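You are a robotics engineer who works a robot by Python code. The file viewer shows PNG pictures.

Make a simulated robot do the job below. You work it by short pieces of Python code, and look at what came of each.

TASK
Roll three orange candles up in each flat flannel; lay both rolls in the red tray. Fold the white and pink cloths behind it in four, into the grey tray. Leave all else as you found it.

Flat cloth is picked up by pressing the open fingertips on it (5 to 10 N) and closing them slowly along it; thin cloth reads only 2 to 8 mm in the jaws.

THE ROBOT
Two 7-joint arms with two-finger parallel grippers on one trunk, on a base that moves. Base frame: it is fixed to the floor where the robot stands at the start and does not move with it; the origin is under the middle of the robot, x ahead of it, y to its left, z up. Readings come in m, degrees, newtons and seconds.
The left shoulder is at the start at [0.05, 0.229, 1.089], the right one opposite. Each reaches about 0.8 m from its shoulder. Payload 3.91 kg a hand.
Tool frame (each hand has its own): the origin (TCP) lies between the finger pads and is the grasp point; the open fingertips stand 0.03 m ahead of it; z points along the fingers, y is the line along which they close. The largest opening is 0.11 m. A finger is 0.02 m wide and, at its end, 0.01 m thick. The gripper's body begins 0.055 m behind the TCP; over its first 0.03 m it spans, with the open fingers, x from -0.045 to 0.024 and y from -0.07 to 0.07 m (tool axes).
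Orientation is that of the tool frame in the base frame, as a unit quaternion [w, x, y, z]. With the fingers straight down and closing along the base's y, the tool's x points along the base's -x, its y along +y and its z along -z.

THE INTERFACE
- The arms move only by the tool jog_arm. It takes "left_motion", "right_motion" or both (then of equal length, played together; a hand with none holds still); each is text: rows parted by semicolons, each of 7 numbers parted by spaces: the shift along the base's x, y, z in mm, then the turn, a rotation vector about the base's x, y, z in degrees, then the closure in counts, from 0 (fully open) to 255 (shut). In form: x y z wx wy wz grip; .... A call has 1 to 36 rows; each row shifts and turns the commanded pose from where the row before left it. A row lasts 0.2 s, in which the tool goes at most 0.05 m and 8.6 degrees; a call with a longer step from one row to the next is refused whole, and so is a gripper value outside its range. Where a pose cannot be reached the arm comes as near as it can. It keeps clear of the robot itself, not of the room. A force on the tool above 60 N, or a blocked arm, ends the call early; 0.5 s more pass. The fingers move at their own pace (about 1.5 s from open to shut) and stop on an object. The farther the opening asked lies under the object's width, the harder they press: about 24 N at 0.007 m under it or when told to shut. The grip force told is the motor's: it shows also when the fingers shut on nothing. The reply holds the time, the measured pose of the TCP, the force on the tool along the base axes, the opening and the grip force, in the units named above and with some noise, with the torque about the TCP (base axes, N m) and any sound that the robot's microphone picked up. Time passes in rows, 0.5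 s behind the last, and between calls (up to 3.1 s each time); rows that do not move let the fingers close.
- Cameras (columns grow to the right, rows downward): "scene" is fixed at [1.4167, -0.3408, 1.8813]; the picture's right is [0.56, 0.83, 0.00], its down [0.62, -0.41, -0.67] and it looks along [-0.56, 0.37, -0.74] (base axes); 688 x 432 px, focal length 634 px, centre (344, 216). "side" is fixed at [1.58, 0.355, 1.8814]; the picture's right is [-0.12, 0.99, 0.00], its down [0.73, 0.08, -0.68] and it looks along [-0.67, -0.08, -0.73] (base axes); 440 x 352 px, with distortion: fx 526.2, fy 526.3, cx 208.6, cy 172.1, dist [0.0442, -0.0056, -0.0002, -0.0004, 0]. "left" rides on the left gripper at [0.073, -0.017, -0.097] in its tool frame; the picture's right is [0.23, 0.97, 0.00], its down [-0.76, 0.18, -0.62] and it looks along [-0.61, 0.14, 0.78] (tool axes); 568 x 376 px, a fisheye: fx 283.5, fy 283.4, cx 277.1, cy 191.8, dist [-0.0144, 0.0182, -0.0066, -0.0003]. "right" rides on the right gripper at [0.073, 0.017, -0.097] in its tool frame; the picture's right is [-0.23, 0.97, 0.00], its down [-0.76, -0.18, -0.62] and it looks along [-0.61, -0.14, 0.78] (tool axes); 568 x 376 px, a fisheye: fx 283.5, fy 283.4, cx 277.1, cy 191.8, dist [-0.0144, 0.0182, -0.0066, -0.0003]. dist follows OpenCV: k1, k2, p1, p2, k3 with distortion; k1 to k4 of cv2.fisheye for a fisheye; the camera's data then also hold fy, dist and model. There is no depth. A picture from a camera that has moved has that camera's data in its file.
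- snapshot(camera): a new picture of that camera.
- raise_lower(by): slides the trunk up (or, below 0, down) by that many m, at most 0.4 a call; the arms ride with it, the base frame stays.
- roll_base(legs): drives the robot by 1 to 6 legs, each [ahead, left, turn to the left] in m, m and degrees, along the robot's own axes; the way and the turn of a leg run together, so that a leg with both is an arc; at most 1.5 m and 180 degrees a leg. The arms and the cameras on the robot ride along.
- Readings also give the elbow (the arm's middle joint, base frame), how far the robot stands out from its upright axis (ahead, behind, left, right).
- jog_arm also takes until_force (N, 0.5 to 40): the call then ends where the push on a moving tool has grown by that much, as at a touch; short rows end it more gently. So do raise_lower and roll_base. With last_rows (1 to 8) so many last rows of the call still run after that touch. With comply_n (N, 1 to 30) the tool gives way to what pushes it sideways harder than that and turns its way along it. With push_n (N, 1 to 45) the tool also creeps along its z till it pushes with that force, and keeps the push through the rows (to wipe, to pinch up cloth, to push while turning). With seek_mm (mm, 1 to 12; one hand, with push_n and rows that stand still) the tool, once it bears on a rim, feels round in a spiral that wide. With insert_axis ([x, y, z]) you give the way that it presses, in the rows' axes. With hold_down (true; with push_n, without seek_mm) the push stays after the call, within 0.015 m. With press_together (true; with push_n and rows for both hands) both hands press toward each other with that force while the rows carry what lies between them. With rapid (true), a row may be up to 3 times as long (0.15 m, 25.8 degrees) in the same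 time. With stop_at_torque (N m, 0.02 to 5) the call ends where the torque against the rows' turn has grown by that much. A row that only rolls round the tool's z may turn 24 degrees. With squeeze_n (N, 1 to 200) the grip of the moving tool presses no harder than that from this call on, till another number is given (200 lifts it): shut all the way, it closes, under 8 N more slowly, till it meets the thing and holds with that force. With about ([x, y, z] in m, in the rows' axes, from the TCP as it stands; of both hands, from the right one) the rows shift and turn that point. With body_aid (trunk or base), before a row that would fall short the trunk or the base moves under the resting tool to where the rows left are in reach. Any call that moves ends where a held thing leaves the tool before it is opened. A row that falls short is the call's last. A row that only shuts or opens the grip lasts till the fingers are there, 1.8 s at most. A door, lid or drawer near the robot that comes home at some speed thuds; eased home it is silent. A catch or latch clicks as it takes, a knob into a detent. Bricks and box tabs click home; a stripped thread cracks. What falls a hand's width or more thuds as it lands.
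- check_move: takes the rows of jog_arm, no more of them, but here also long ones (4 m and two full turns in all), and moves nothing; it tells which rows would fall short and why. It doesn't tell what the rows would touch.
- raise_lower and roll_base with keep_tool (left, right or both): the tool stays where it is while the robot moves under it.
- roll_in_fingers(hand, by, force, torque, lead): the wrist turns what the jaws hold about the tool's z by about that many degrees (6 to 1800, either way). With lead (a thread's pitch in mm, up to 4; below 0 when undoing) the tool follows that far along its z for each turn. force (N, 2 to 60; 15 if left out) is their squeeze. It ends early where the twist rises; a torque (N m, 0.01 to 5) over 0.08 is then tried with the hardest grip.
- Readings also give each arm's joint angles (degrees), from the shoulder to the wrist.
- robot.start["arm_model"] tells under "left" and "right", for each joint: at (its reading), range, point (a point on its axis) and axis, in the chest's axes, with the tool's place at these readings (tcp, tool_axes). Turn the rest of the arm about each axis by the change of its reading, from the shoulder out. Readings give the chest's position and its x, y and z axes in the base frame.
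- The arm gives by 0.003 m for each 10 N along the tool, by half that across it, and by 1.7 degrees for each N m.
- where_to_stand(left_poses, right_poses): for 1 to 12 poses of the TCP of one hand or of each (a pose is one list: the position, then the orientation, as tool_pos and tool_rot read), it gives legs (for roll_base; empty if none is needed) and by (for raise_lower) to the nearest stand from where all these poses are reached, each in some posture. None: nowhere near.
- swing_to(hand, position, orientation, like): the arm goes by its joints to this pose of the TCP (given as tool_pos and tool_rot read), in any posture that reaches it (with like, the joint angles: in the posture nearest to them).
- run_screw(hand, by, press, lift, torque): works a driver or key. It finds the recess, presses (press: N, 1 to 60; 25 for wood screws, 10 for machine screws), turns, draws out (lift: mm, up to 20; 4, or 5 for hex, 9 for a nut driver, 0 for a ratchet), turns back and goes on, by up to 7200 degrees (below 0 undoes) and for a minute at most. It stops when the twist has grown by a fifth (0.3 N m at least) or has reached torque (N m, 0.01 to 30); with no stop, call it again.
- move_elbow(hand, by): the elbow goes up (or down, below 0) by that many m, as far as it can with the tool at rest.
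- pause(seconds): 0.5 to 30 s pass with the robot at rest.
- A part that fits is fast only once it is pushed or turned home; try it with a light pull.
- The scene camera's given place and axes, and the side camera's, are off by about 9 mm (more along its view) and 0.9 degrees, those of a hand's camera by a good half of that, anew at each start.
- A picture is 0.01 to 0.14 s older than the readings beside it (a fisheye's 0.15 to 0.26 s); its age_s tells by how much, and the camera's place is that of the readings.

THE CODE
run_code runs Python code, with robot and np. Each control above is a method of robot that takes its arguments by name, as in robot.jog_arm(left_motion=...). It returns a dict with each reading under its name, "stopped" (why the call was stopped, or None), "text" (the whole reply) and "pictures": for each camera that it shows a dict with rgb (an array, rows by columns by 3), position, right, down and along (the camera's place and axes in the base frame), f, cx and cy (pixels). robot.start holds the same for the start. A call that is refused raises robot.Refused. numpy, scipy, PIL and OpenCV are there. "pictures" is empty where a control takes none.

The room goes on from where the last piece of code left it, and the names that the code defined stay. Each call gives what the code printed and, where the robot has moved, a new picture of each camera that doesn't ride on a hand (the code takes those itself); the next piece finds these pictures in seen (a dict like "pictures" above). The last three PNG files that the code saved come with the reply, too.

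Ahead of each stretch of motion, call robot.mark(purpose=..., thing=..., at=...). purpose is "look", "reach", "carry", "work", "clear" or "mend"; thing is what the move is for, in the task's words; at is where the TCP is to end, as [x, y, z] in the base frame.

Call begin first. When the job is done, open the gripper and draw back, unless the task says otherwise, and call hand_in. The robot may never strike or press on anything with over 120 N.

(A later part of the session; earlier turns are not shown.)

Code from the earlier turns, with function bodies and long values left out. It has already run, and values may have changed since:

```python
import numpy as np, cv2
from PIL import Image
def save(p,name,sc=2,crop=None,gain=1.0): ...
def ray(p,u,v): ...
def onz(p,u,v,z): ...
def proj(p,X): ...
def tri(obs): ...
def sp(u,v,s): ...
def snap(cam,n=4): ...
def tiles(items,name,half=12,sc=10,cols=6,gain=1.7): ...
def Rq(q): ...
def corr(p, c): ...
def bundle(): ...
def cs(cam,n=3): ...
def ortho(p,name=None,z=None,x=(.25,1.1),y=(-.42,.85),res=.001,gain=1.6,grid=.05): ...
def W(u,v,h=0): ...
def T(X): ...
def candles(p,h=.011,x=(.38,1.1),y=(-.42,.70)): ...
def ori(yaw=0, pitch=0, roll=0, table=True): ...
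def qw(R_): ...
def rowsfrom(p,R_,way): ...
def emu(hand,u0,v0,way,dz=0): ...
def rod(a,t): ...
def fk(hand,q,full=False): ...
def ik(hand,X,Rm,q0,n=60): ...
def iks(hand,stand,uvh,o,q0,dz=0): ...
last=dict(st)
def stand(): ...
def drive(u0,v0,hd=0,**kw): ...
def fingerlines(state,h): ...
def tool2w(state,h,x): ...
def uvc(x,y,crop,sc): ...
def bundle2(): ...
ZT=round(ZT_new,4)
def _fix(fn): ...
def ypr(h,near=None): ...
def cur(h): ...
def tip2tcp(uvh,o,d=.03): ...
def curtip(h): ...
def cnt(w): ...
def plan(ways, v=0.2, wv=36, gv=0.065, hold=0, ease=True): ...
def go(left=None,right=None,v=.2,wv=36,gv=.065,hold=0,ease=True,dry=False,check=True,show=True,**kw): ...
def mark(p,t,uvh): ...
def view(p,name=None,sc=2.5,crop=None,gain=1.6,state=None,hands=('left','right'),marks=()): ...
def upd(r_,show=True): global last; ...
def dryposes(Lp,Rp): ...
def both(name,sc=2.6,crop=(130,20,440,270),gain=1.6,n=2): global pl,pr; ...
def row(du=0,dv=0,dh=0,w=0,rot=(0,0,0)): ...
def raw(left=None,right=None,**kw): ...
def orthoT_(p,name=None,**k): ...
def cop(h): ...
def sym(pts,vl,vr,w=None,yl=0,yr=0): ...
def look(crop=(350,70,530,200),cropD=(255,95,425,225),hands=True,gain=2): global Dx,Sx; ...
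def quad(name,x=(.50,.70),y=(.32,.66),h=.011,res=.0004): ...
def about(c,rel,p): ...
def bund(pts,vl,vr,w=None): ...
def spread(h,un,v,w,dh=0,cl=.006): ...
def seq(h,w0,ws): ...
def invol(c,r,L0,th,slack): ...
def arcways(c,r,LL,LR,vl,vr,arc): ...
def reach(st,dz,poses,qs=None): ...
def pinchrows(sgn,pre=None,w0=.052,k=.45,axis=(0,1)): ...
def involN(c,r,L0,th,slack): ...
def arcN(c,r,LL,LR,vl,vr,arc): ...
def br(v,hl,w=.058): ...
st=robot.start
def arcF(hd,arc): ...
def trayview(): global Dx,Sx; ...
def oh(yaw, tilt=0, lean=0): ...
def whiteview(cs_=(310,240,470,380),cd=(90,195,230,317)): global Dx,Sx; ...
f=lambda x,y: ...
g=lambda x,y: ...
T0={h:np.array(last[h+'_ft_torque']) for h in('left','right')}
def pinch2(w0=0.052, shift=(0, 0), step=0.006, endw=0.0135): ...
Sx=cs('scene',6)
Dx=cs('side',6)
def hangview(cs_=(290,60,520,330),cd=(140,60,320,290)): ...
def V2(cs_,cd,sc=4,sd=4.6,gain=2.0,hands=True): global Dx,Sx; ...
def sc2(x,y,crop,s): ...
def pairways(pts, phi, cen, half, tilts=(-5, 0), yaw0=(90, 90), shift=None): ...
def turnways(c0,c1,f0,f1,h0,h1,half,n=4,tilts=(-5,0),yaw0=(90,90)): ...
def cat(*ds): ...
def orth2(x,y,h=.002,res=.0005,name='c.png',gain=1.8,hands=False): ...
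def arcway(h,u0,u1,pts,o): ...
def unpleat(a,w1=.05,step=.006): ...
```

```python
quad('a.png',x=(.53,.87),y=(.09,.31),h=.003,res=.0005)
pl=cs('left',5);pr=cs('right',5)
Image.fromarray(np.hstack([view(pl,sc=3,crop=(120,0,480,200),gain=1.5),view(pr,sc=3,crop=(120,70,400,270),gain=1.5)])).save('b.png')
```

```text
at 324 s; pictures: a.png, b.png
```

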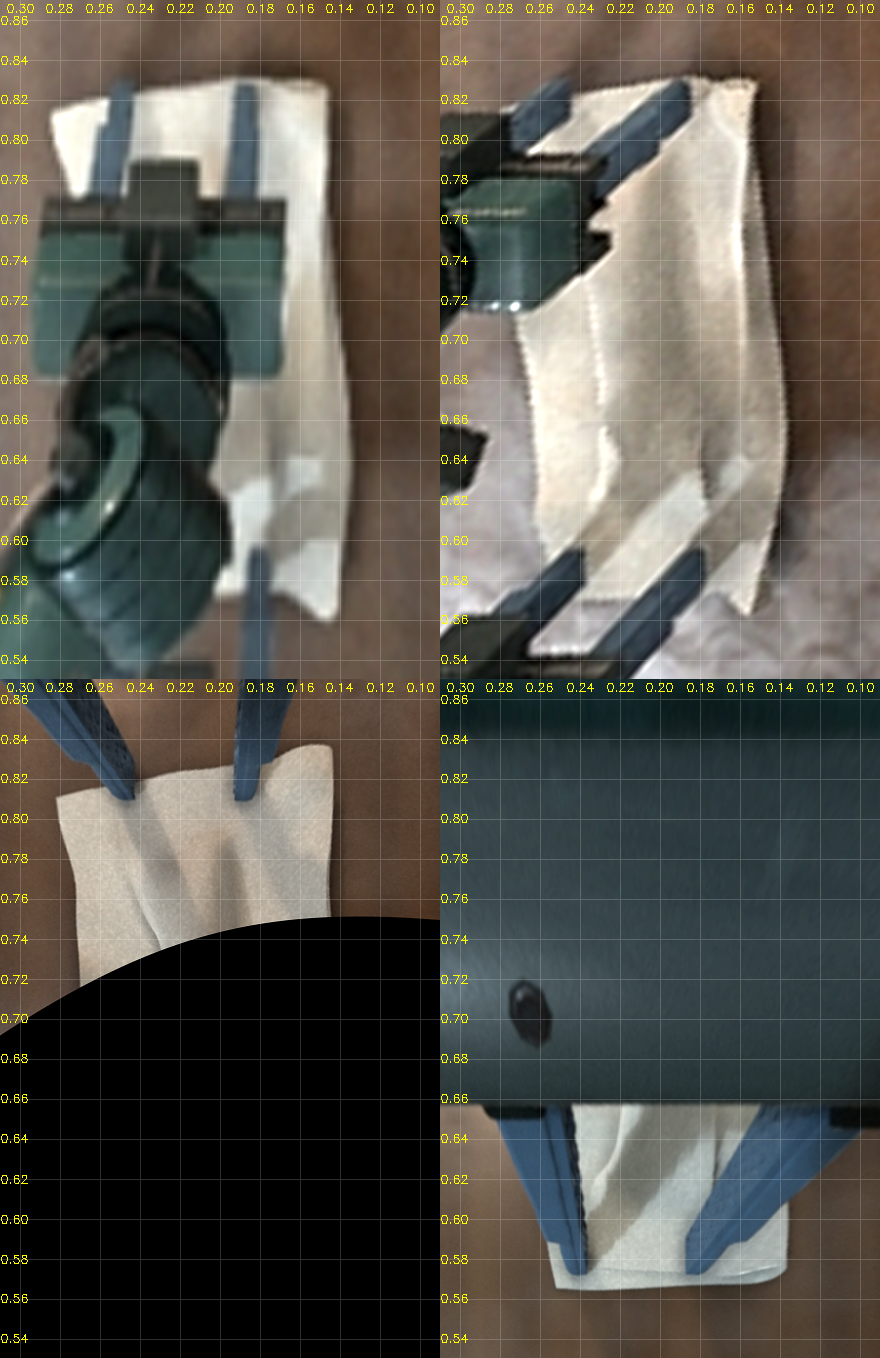

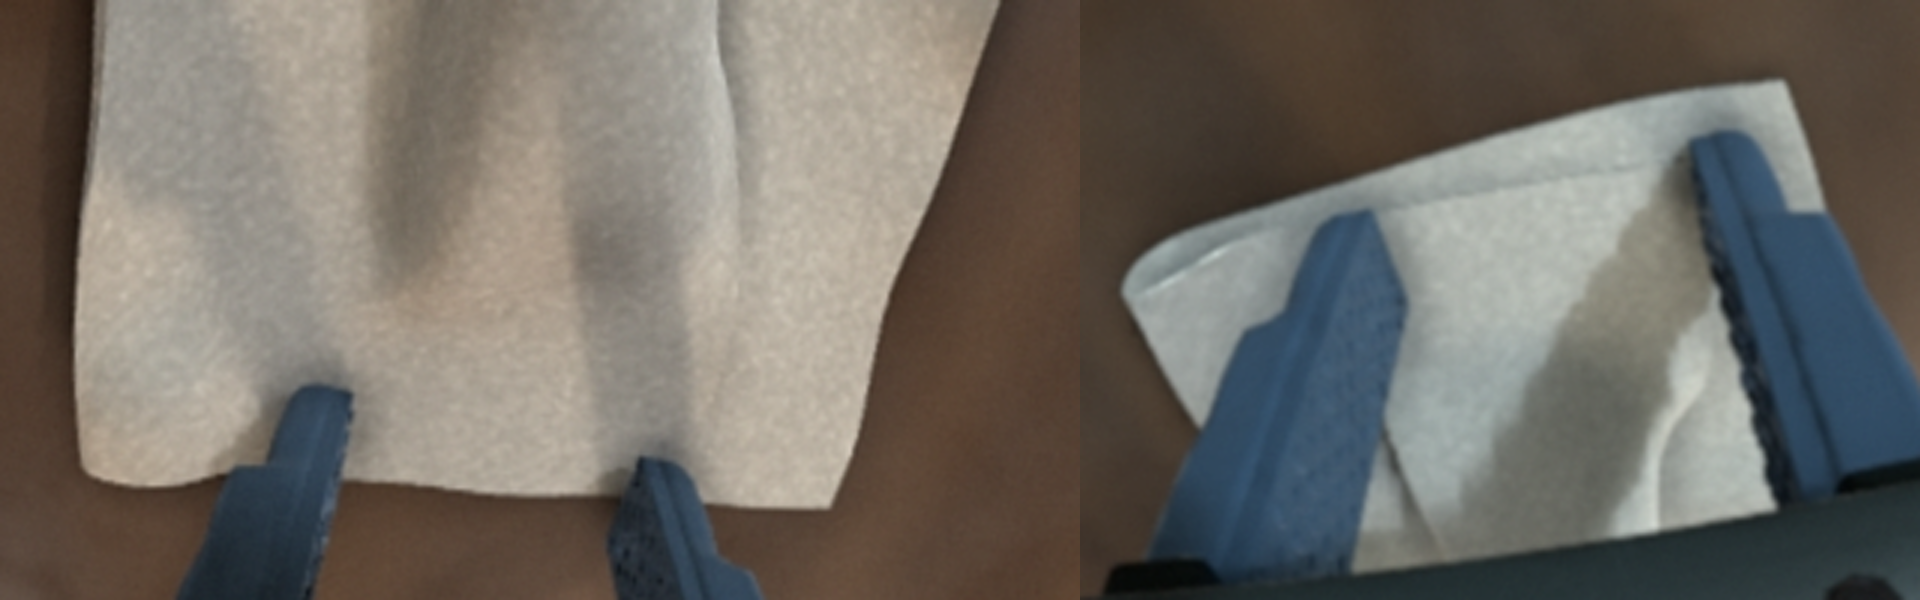

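```python
mark('clear','white cloth',(0.81,0.225,0.06))
r=go(left=[((.821,.217,.025),None,None),((.812,.225,.06),None,None)],right=[((.584,.2116,.025),None,None),((.584,.203,.06),None,None)],v=.12)
V2((300,140,470,280),(185,140,290,250),sc=5.5,sd=7,gain=1.7)
quad('c.png',x=(.53,.87),y=(.09,.31),h=.003,res=.0005)
```

```text
t=324.9 stopped=
  l tip=[0.8113 0.2263 0.0576] o=[ 0. -3. -0.] F=[0.  0.1 0. ] w=0.0497 gf=0.1
  r tip=[0.5836 0.2038 0.0589] o=[ 0. -0. -0.] F=[-0.3  0.1  0.1] w=0.0496 gf=0.0
   stops so far : 1
at 325 s; pictures: scene, side, a.png, b.png, c.png
```

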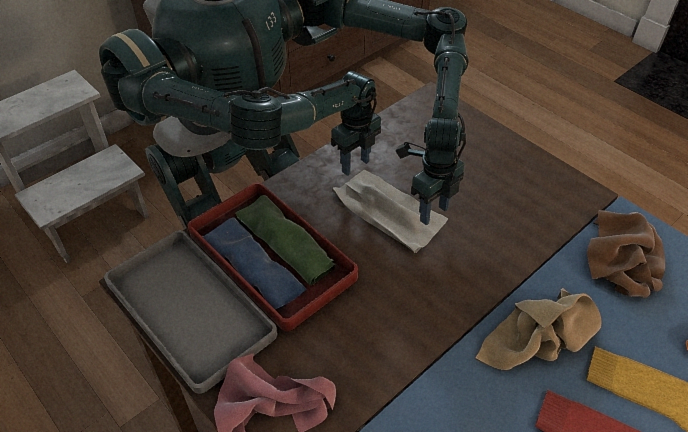

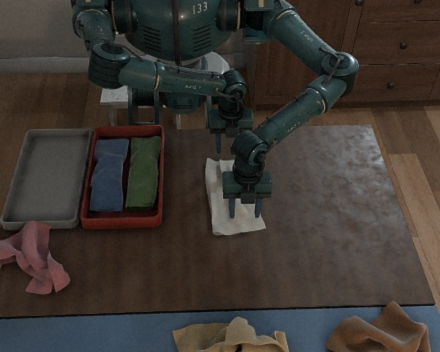

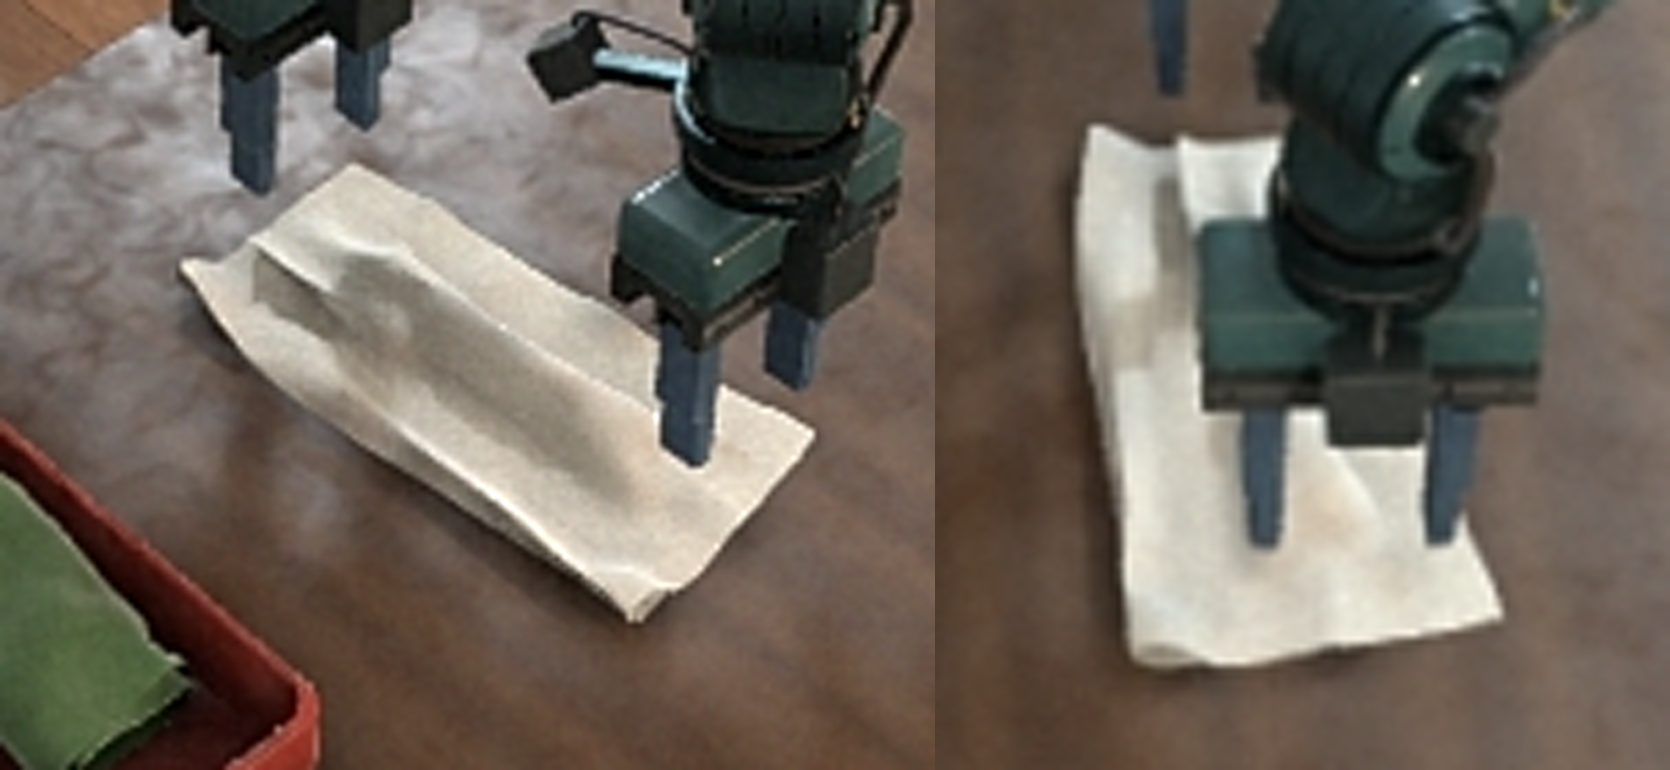

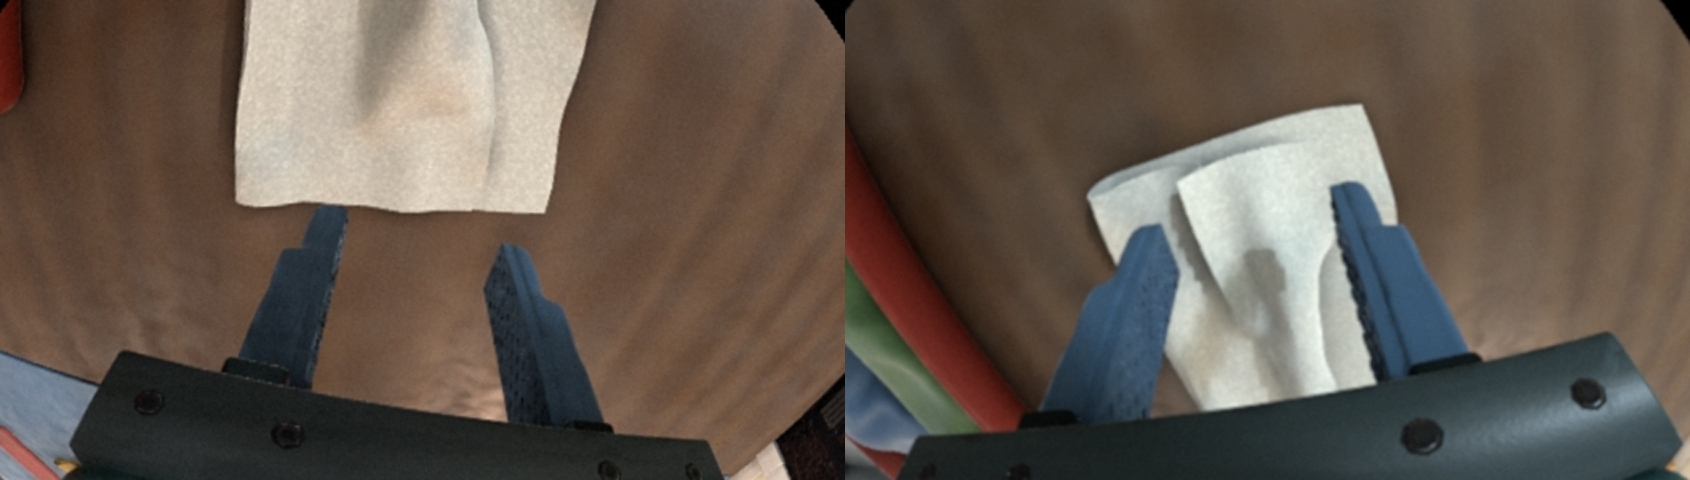

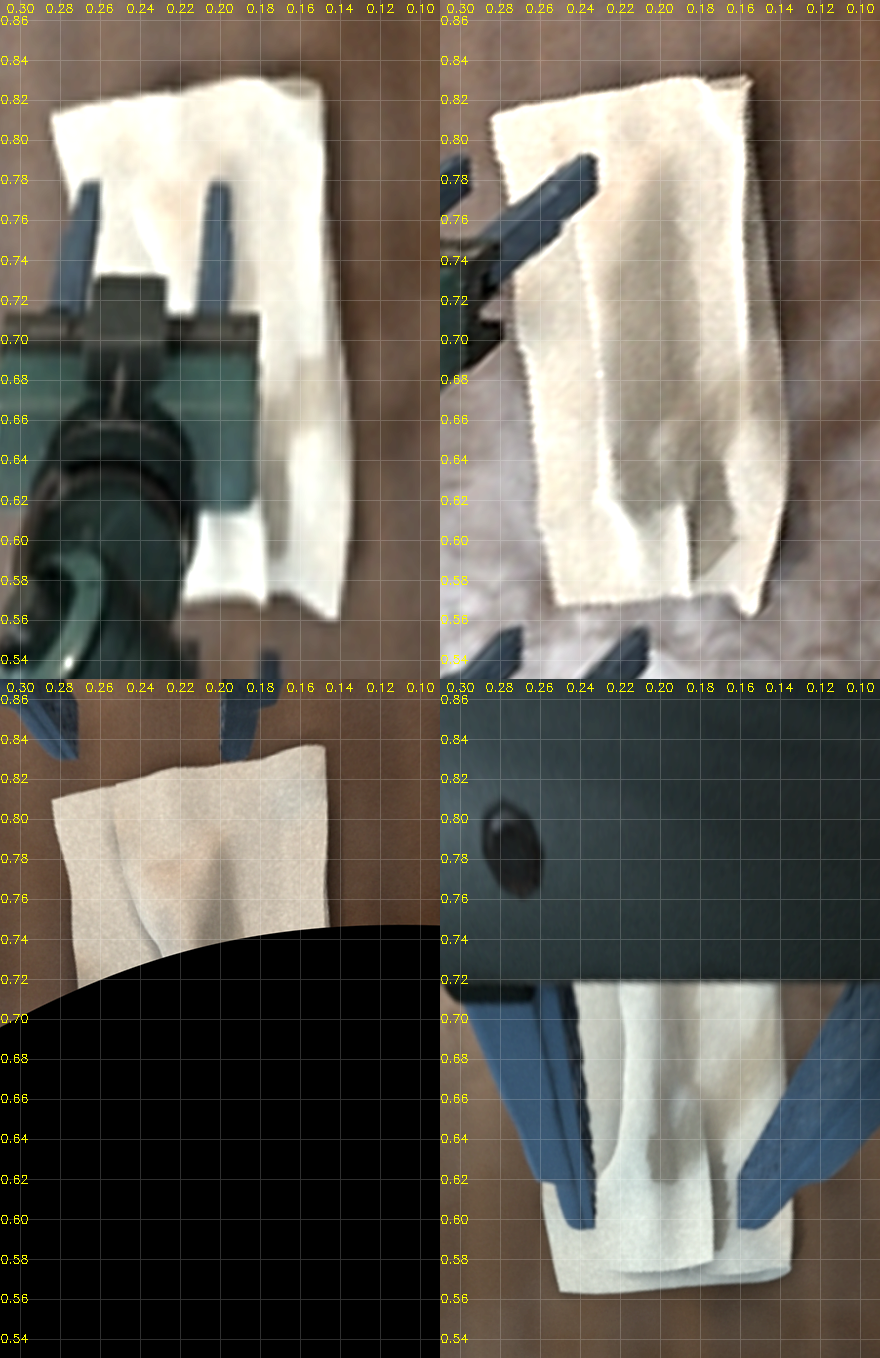

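```python
pl=cs('left',8);pr=cs('right',8);Sx=cs('scene',12)
def enh(p,crop,sc,lo=None,hi=None):
    im=p['rgb'][crop[1]:crop[3],crop[0]:crop[2]].astype(float)
    g=im.mean(2); lo=np.percentile(g[g>g.max()*.55],1)-10 if lo is None else lo; hi=g.max() if hi is None else hi
    return cv2.resize(np.clip((im-lo)/(hi-lo)*255,0,255).astype(np.uint8),None,fx=sc,fy=sc,interpolation=cv2.INTER_CUBIC)
Image.fromarray(np.hstack([enh(pl,(150,0,410,150),4),enh(pr,(160,55,380,265),4)[:600]])).save('a.png')
Image.fromarray(enh(Sx,(325,160,455,260),10)).save('b.png')
Image.fromarray(enh(pr,(160,55,380,265),5)).save('c.png')
```

```text
at 325 s; pictures: a.png, b.png, c.png
```

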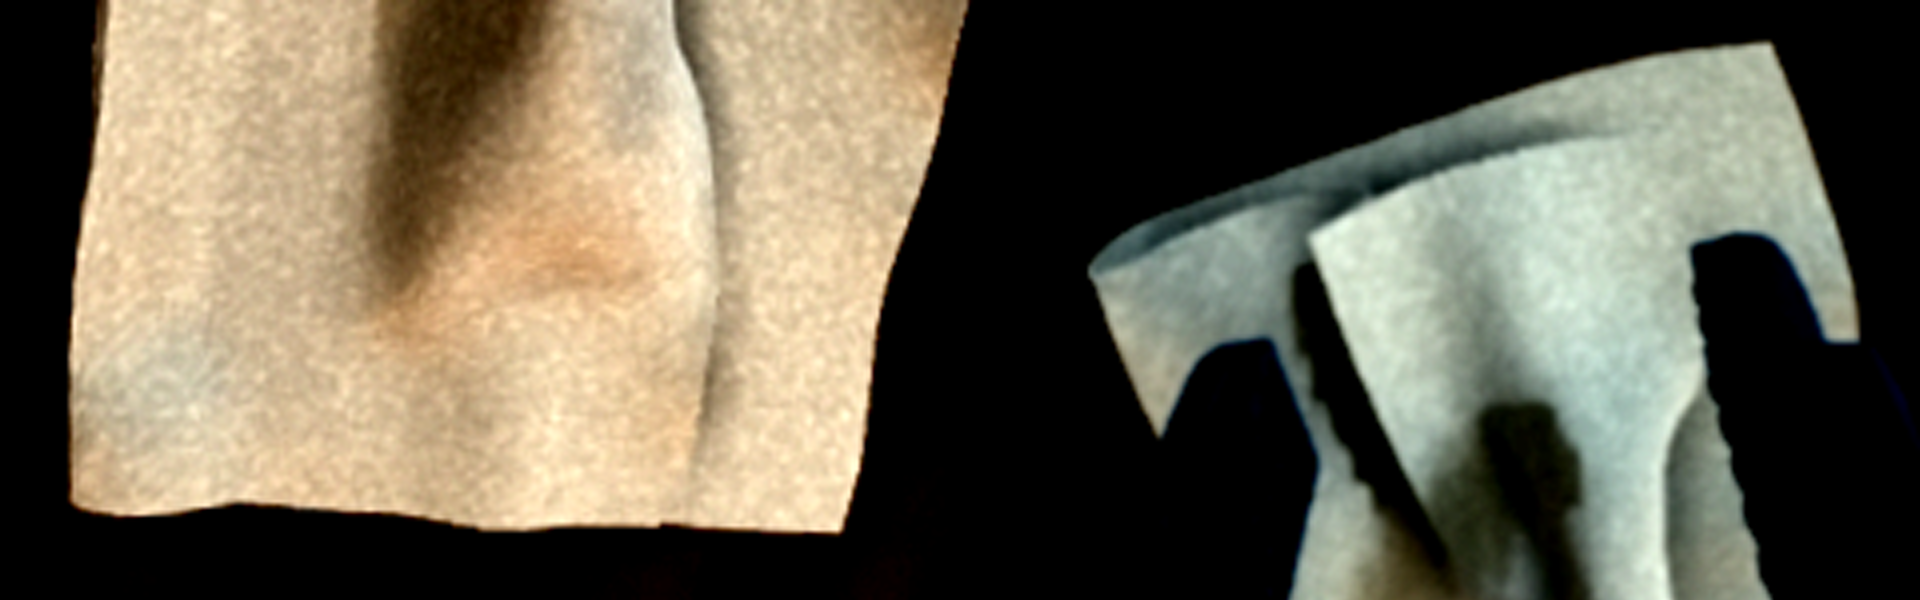

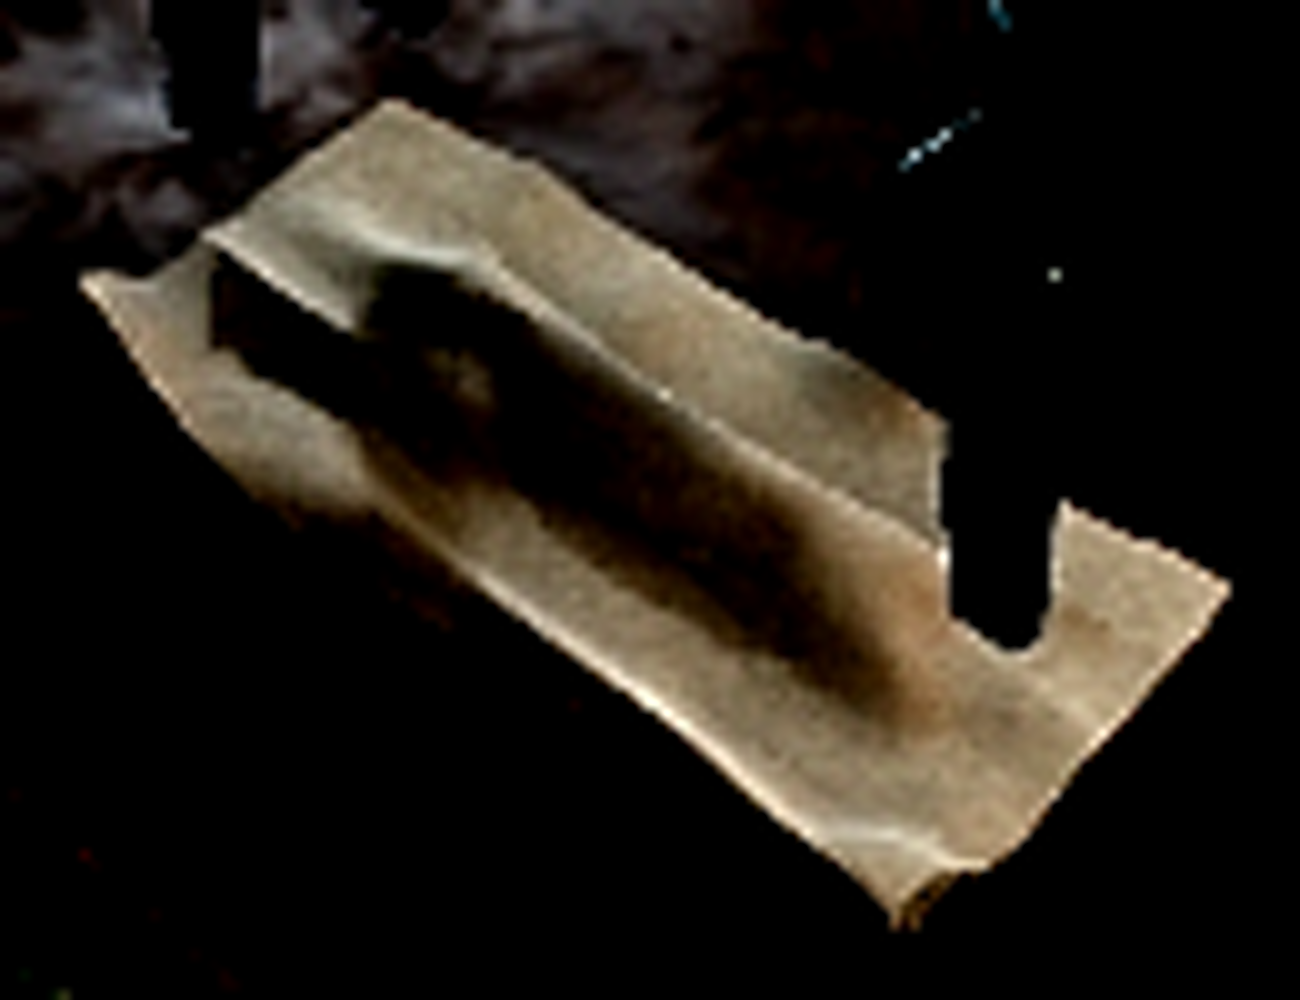

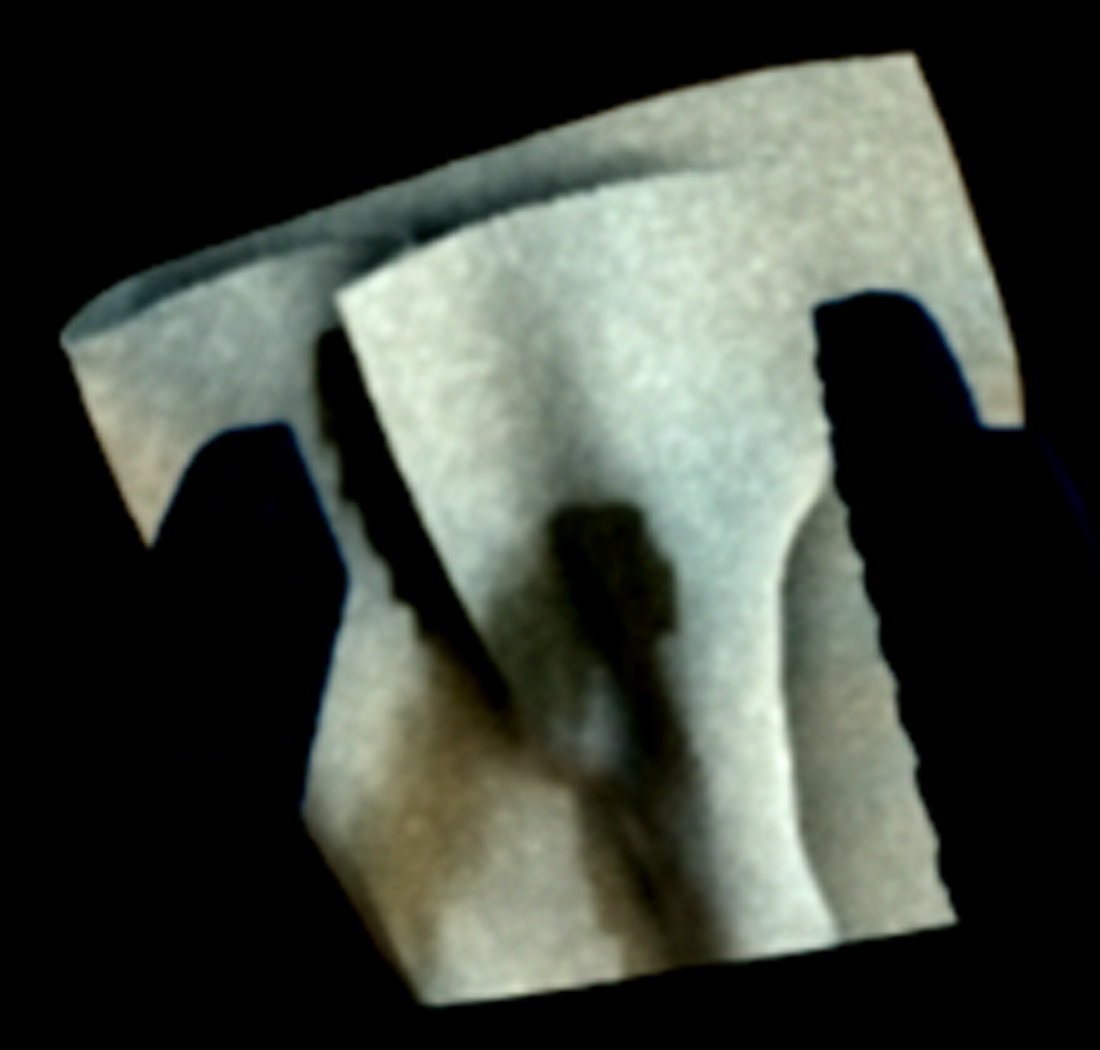

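```python
mark('work','white cloth',(0.587,0.199,0.007))
T0['right']=np.array(last['right_ft_torque'])
r=go(right=[((.587,.190,.03),oh(0,0),None),((.587,.189,.0095),None,None)],v=.1)
r=raw(right=[row(dh=-.001,w=.0496),row(dh=-.001,w=.0496),row(w=.0496),row(w=.0496)],push_n=6)
print(cop('right'))
both('b.png',sc=2.4)
```

```text
t=326.1 stopped=
  l tip=[0.8113 0.2262 0.0572] o=[-0. -3.  0.] F=[ 0.2  0.3 -0.2] w=0.0497 gf=0.3
  r tip=[0.5864 0.1891 0.0091] o=[ 0. -0. -0.] F=[-0.5  0.   0.3] w=0.0496 gf=0.1
   stops so far : 1
t=327.1 stopped=
  l tip=[0.811  0.2261 0.057 ] o=[-0. -3.  0.] F=[0.  0.2 0. ] w=0.0497 gf=0.0
  r tip=[0.5872 0.1894 0.0067] o=[-0.  0.  0.] F=[-0.1 -1.7  8. ] w=0.0491 gf=0.1
   left_mean force : [0.05, 0.16, -0.05]
   right_mean force : [-0.27, -1.57, 8.99]
   stops so far : 1
(array([-0.0095,  0.0192]), array([0.1 , 0.09, 0.02]))
at 327 s; pictures: scene, side, b.png
```

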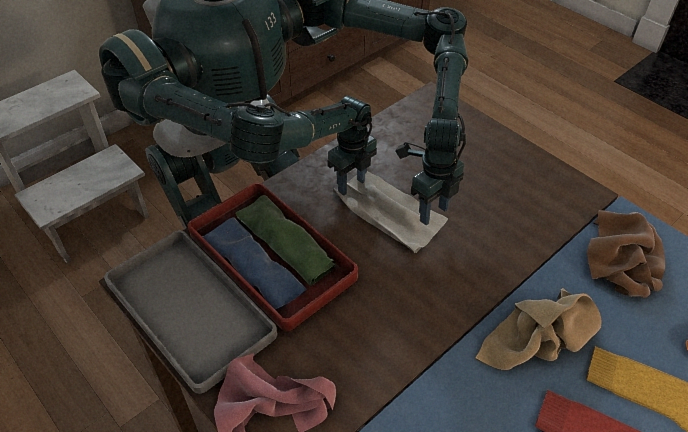

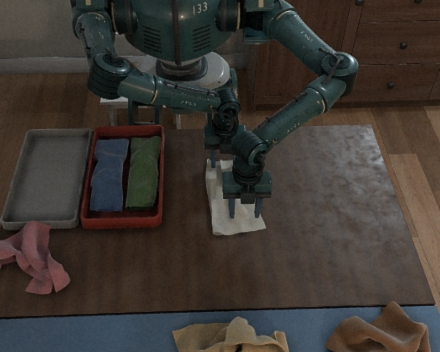

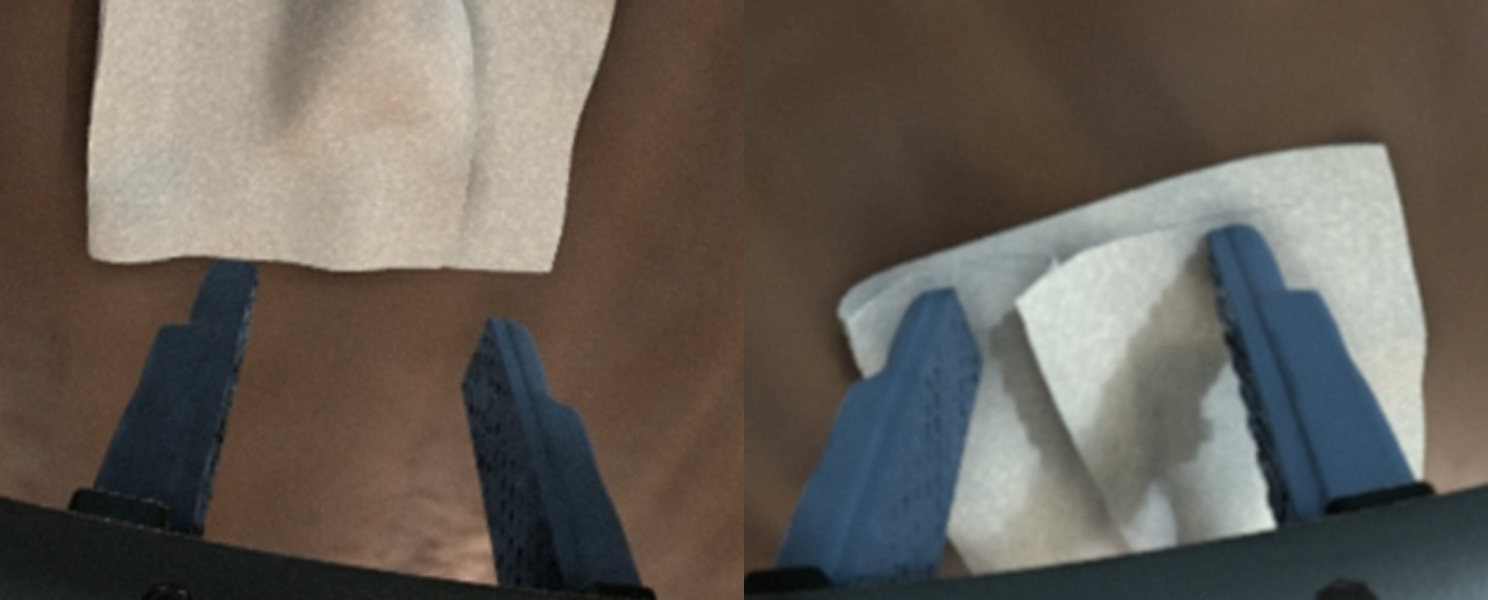

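```python
r=raw(right=[row(w=.0496,rot=(.35,0,0)),row(w=.0496,rot=(.35,0,0)),row(w=.0496)]+[row(dv=.003,w=.0496+.006*i) for i in(1,2,3,4)],push_n=6)
print(cop('right'))
pr=cs('right',6);Sx=cs('scene',8)
Image.fromarray(enh(Sx,(325,160,455,260),8)).save('b.png')
Image.fromarray(enh(pr,(140,70,400,265),4.5)).save('c.png')
```

```text
t=329.0 stopped=
  l tip=[0.8111 0.226  0.0572] o=[-0. -3.  0.] F=[0. 0. 0.] w=0.0497 gf=0.0
  r tip=[0.5881 0.2005 0.0067] o=[-0.  0.  0.] F=[-0.2 -1.3  5.1] w=0.0734 gf=0.1
   stops so far : 1
(array([-0.0019, -0.0078]), array([-0.08,  0.02,  0.  ]))
at 329 s; pictures: scene, side, b.png, c.png
```

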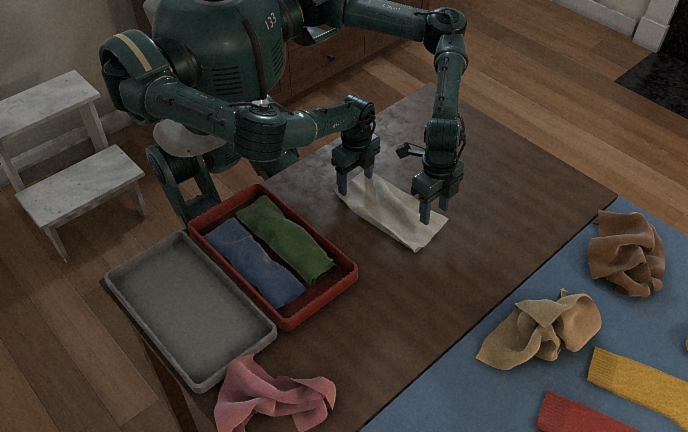

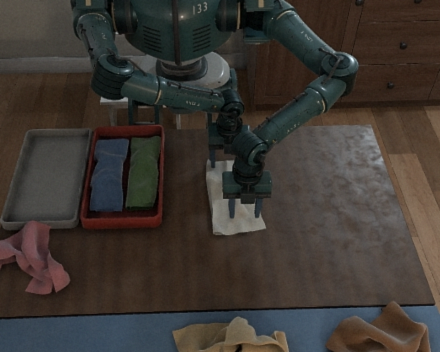

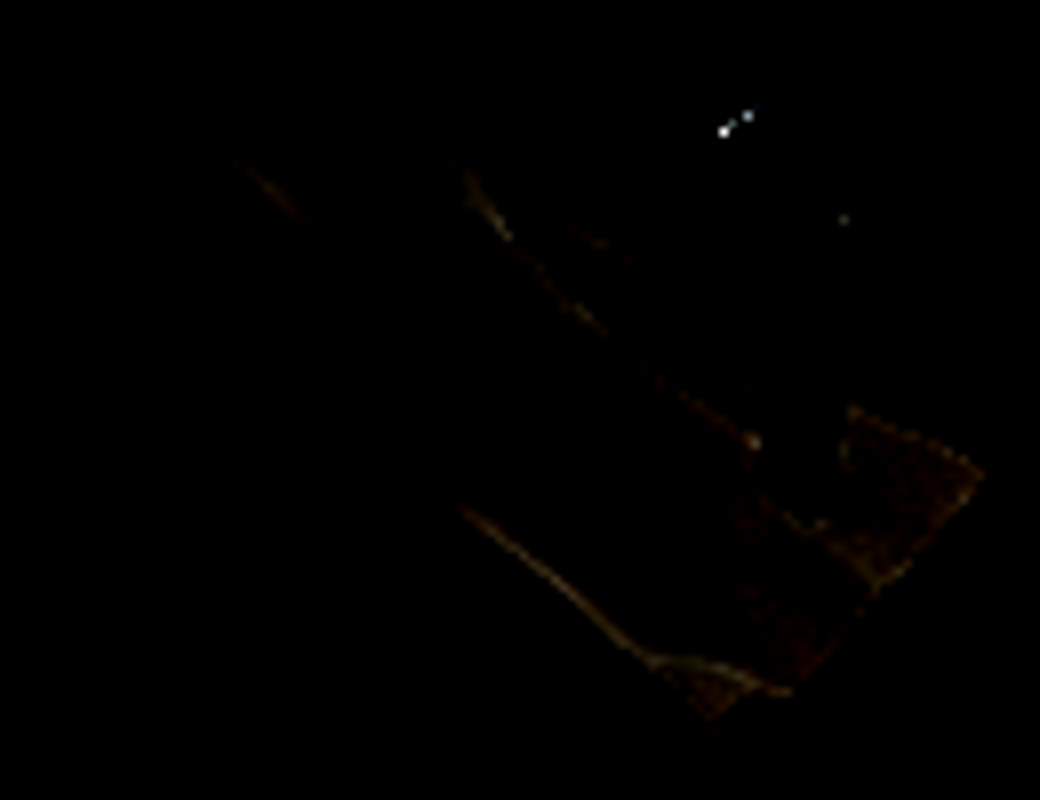

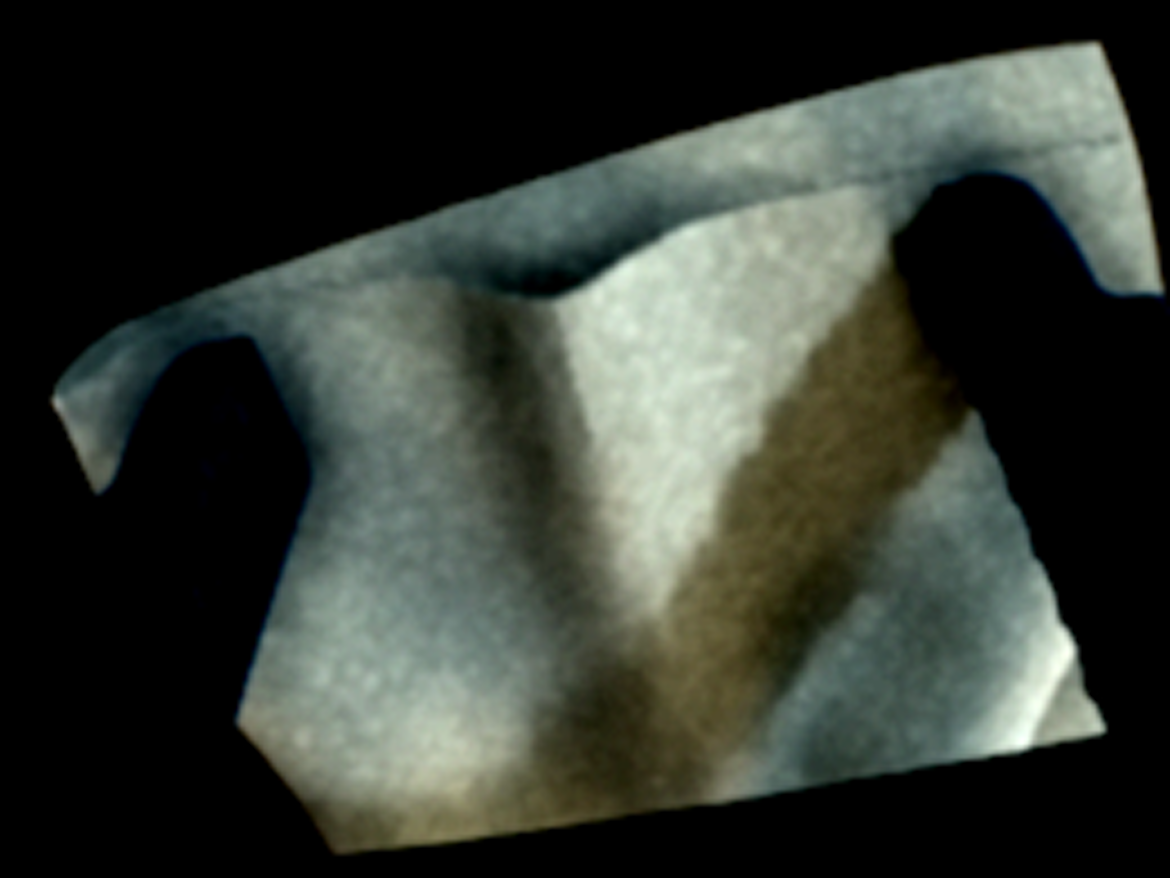

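```python
crop=(140,70,400,265)
for nm,(x,y) in dict(botcorner=(1100,42),topcorner=(1120,138),fold=(55,398),foldb=(125,322),topmid=(420,277),botmid=(600,160),top2=(850,185)).items():
    px=sc2(x,y,crop,4.5); print(nm,T(onz(pr,*px,ZT+.0055)).round(4))
Dx=cs('side',6);pl=cs('left',4)
quad('c.png',x=(.53,.87),y=(.09,.31),h=.002,res=.0005)
Lp=[((.75,.26,.08),oh(-30,-3)),((.66,.27,.08),oh(-70,-5)),((.597,.25,.06),oh(-90,-5)),((.597,.247,.006),oh(-90,-5))]
Rp=[((.588,.17,.06),oh(20,0)),((.59,.14,.07),oh(60,-3)),((.597,.147,.06),oh(90,-5)),((.597,.149,.007),oh(90,-5))]
print(dryposes(Lp,Rp))
print(last['left_joint angles'],last['right_joint angles'])
print([(j['range']) for j in st['arm_model']['left']['joints']] if 'joints' in st['arm_model']['left'] else st['arm_model']['left'].keys())
```

```text
botcorner [0.5657 0.2571 0.0055]
topcorner [0.5765 0.2585 0.0055]
fold [0.5794 0.137  0.0055]
foldb [0.5728 0.1499 0.0055]
topmid [0.5767 0.1838 0.0055]
botmid [0.5686 0.2052 0.0055]
top2 [0.5767 0.2293 0.0055]
every row is in reach
[86.6, 33.1, -95.6, 85.2, 85.5, -80.6, 52.6] [93.6, -13.1, -113.0, 91.3, 93.4, -65.7, 102.9]
dict_keys(['at', 'range', 'point', 'axis', 'slides', 'tcp', 'tool_axes'])
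at 329 s; pictures: scene, side, c.png
```

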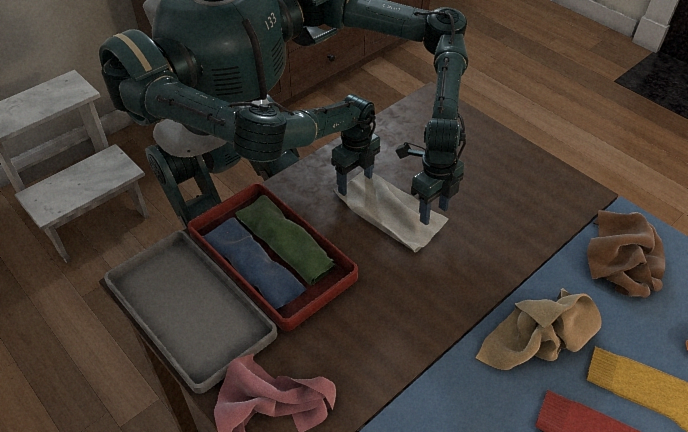

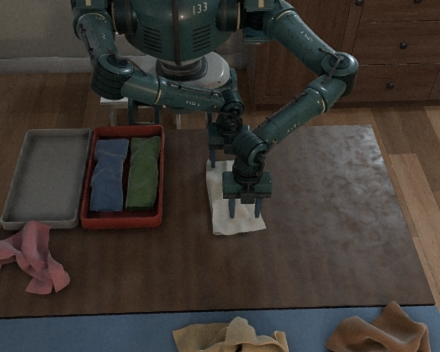

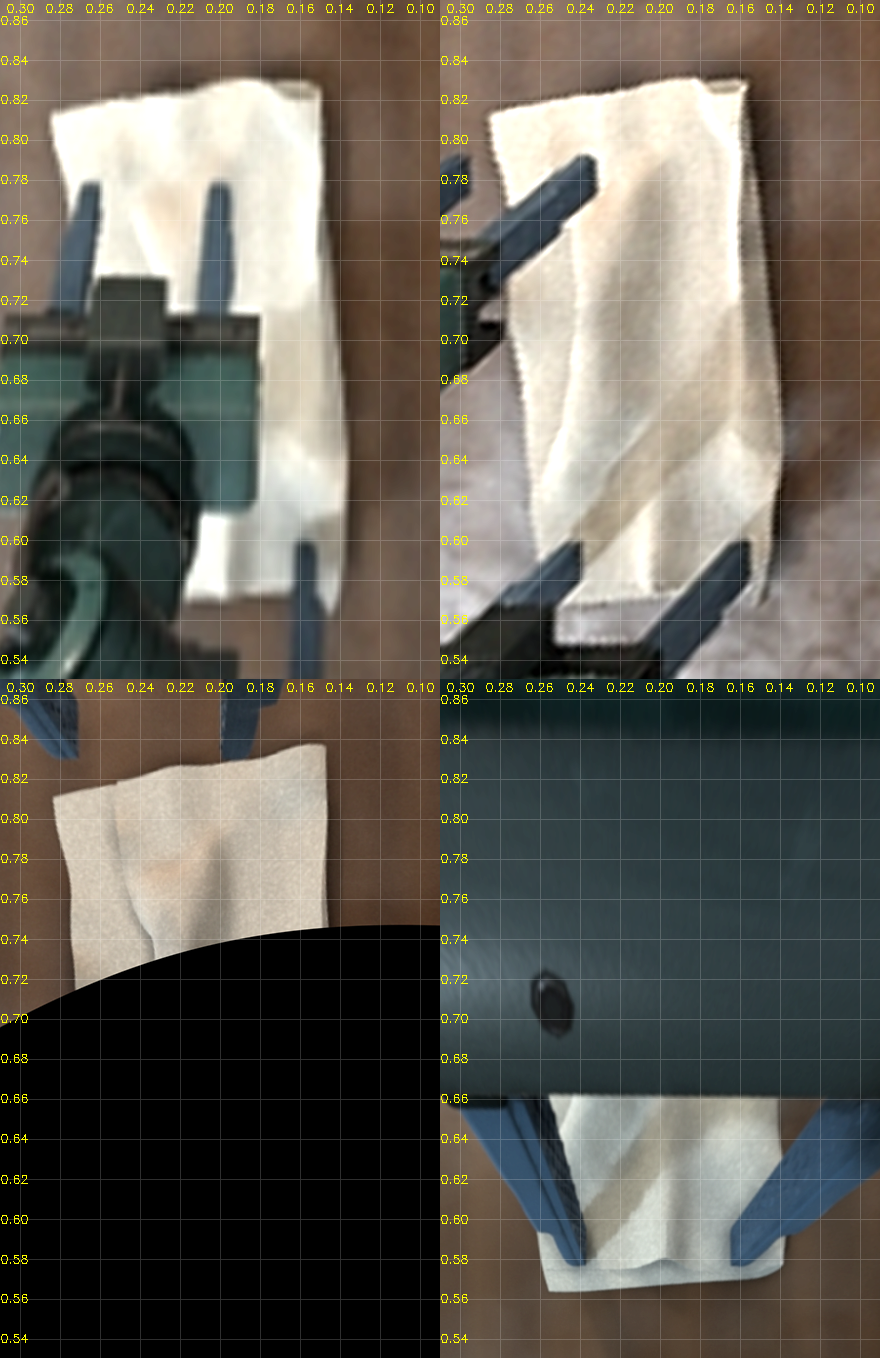

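```python
mark('reach','white cloth',(0.6,0.2,0.006))
Lp=[((.80,.232,.062),oh(-5,-3),.049),((.75,.26,.075),oh(-35,-3),None),((.66,.268,.07),oh(-75,-5),None),((.601,.25,.035),oh(-90,-5),.048)]
Rp=[((.588,.2005,.022),oh(0,0),.0734),((.59,.17,.055),oh(30,0),.06),((.597,.146,.06),oh(75,-3),.05),((.605,.148,.037),oh(90,-5),.048)]
r=go(left=Lp,right=Rp,v=.16,wv=38,hold=1)
V2((300,140,470,280),(185,140,290,250),sc=5.5,sd=7,gain=1.7)
quad('c.png',x=(.53,.70),y=(.10,.30),h=.002,res=.0003)
```

```text
t=332.7 stopped=
  l tip=[0.6012 0.2503 0.0356] o=[-90.  -0.  -5.] F=[ 0.2  0.4 -0.1] w=0.0468 gf=0.2
  r tip=[0.604  0.1485 0.035 ] o=[90.  0.  5.] F=[-0.3  0.1  0.2] w=0.0475 gf=0.0
   stops so far : 1
at 333 s; pictures: scene, side, a.png, b.png, c.png
```

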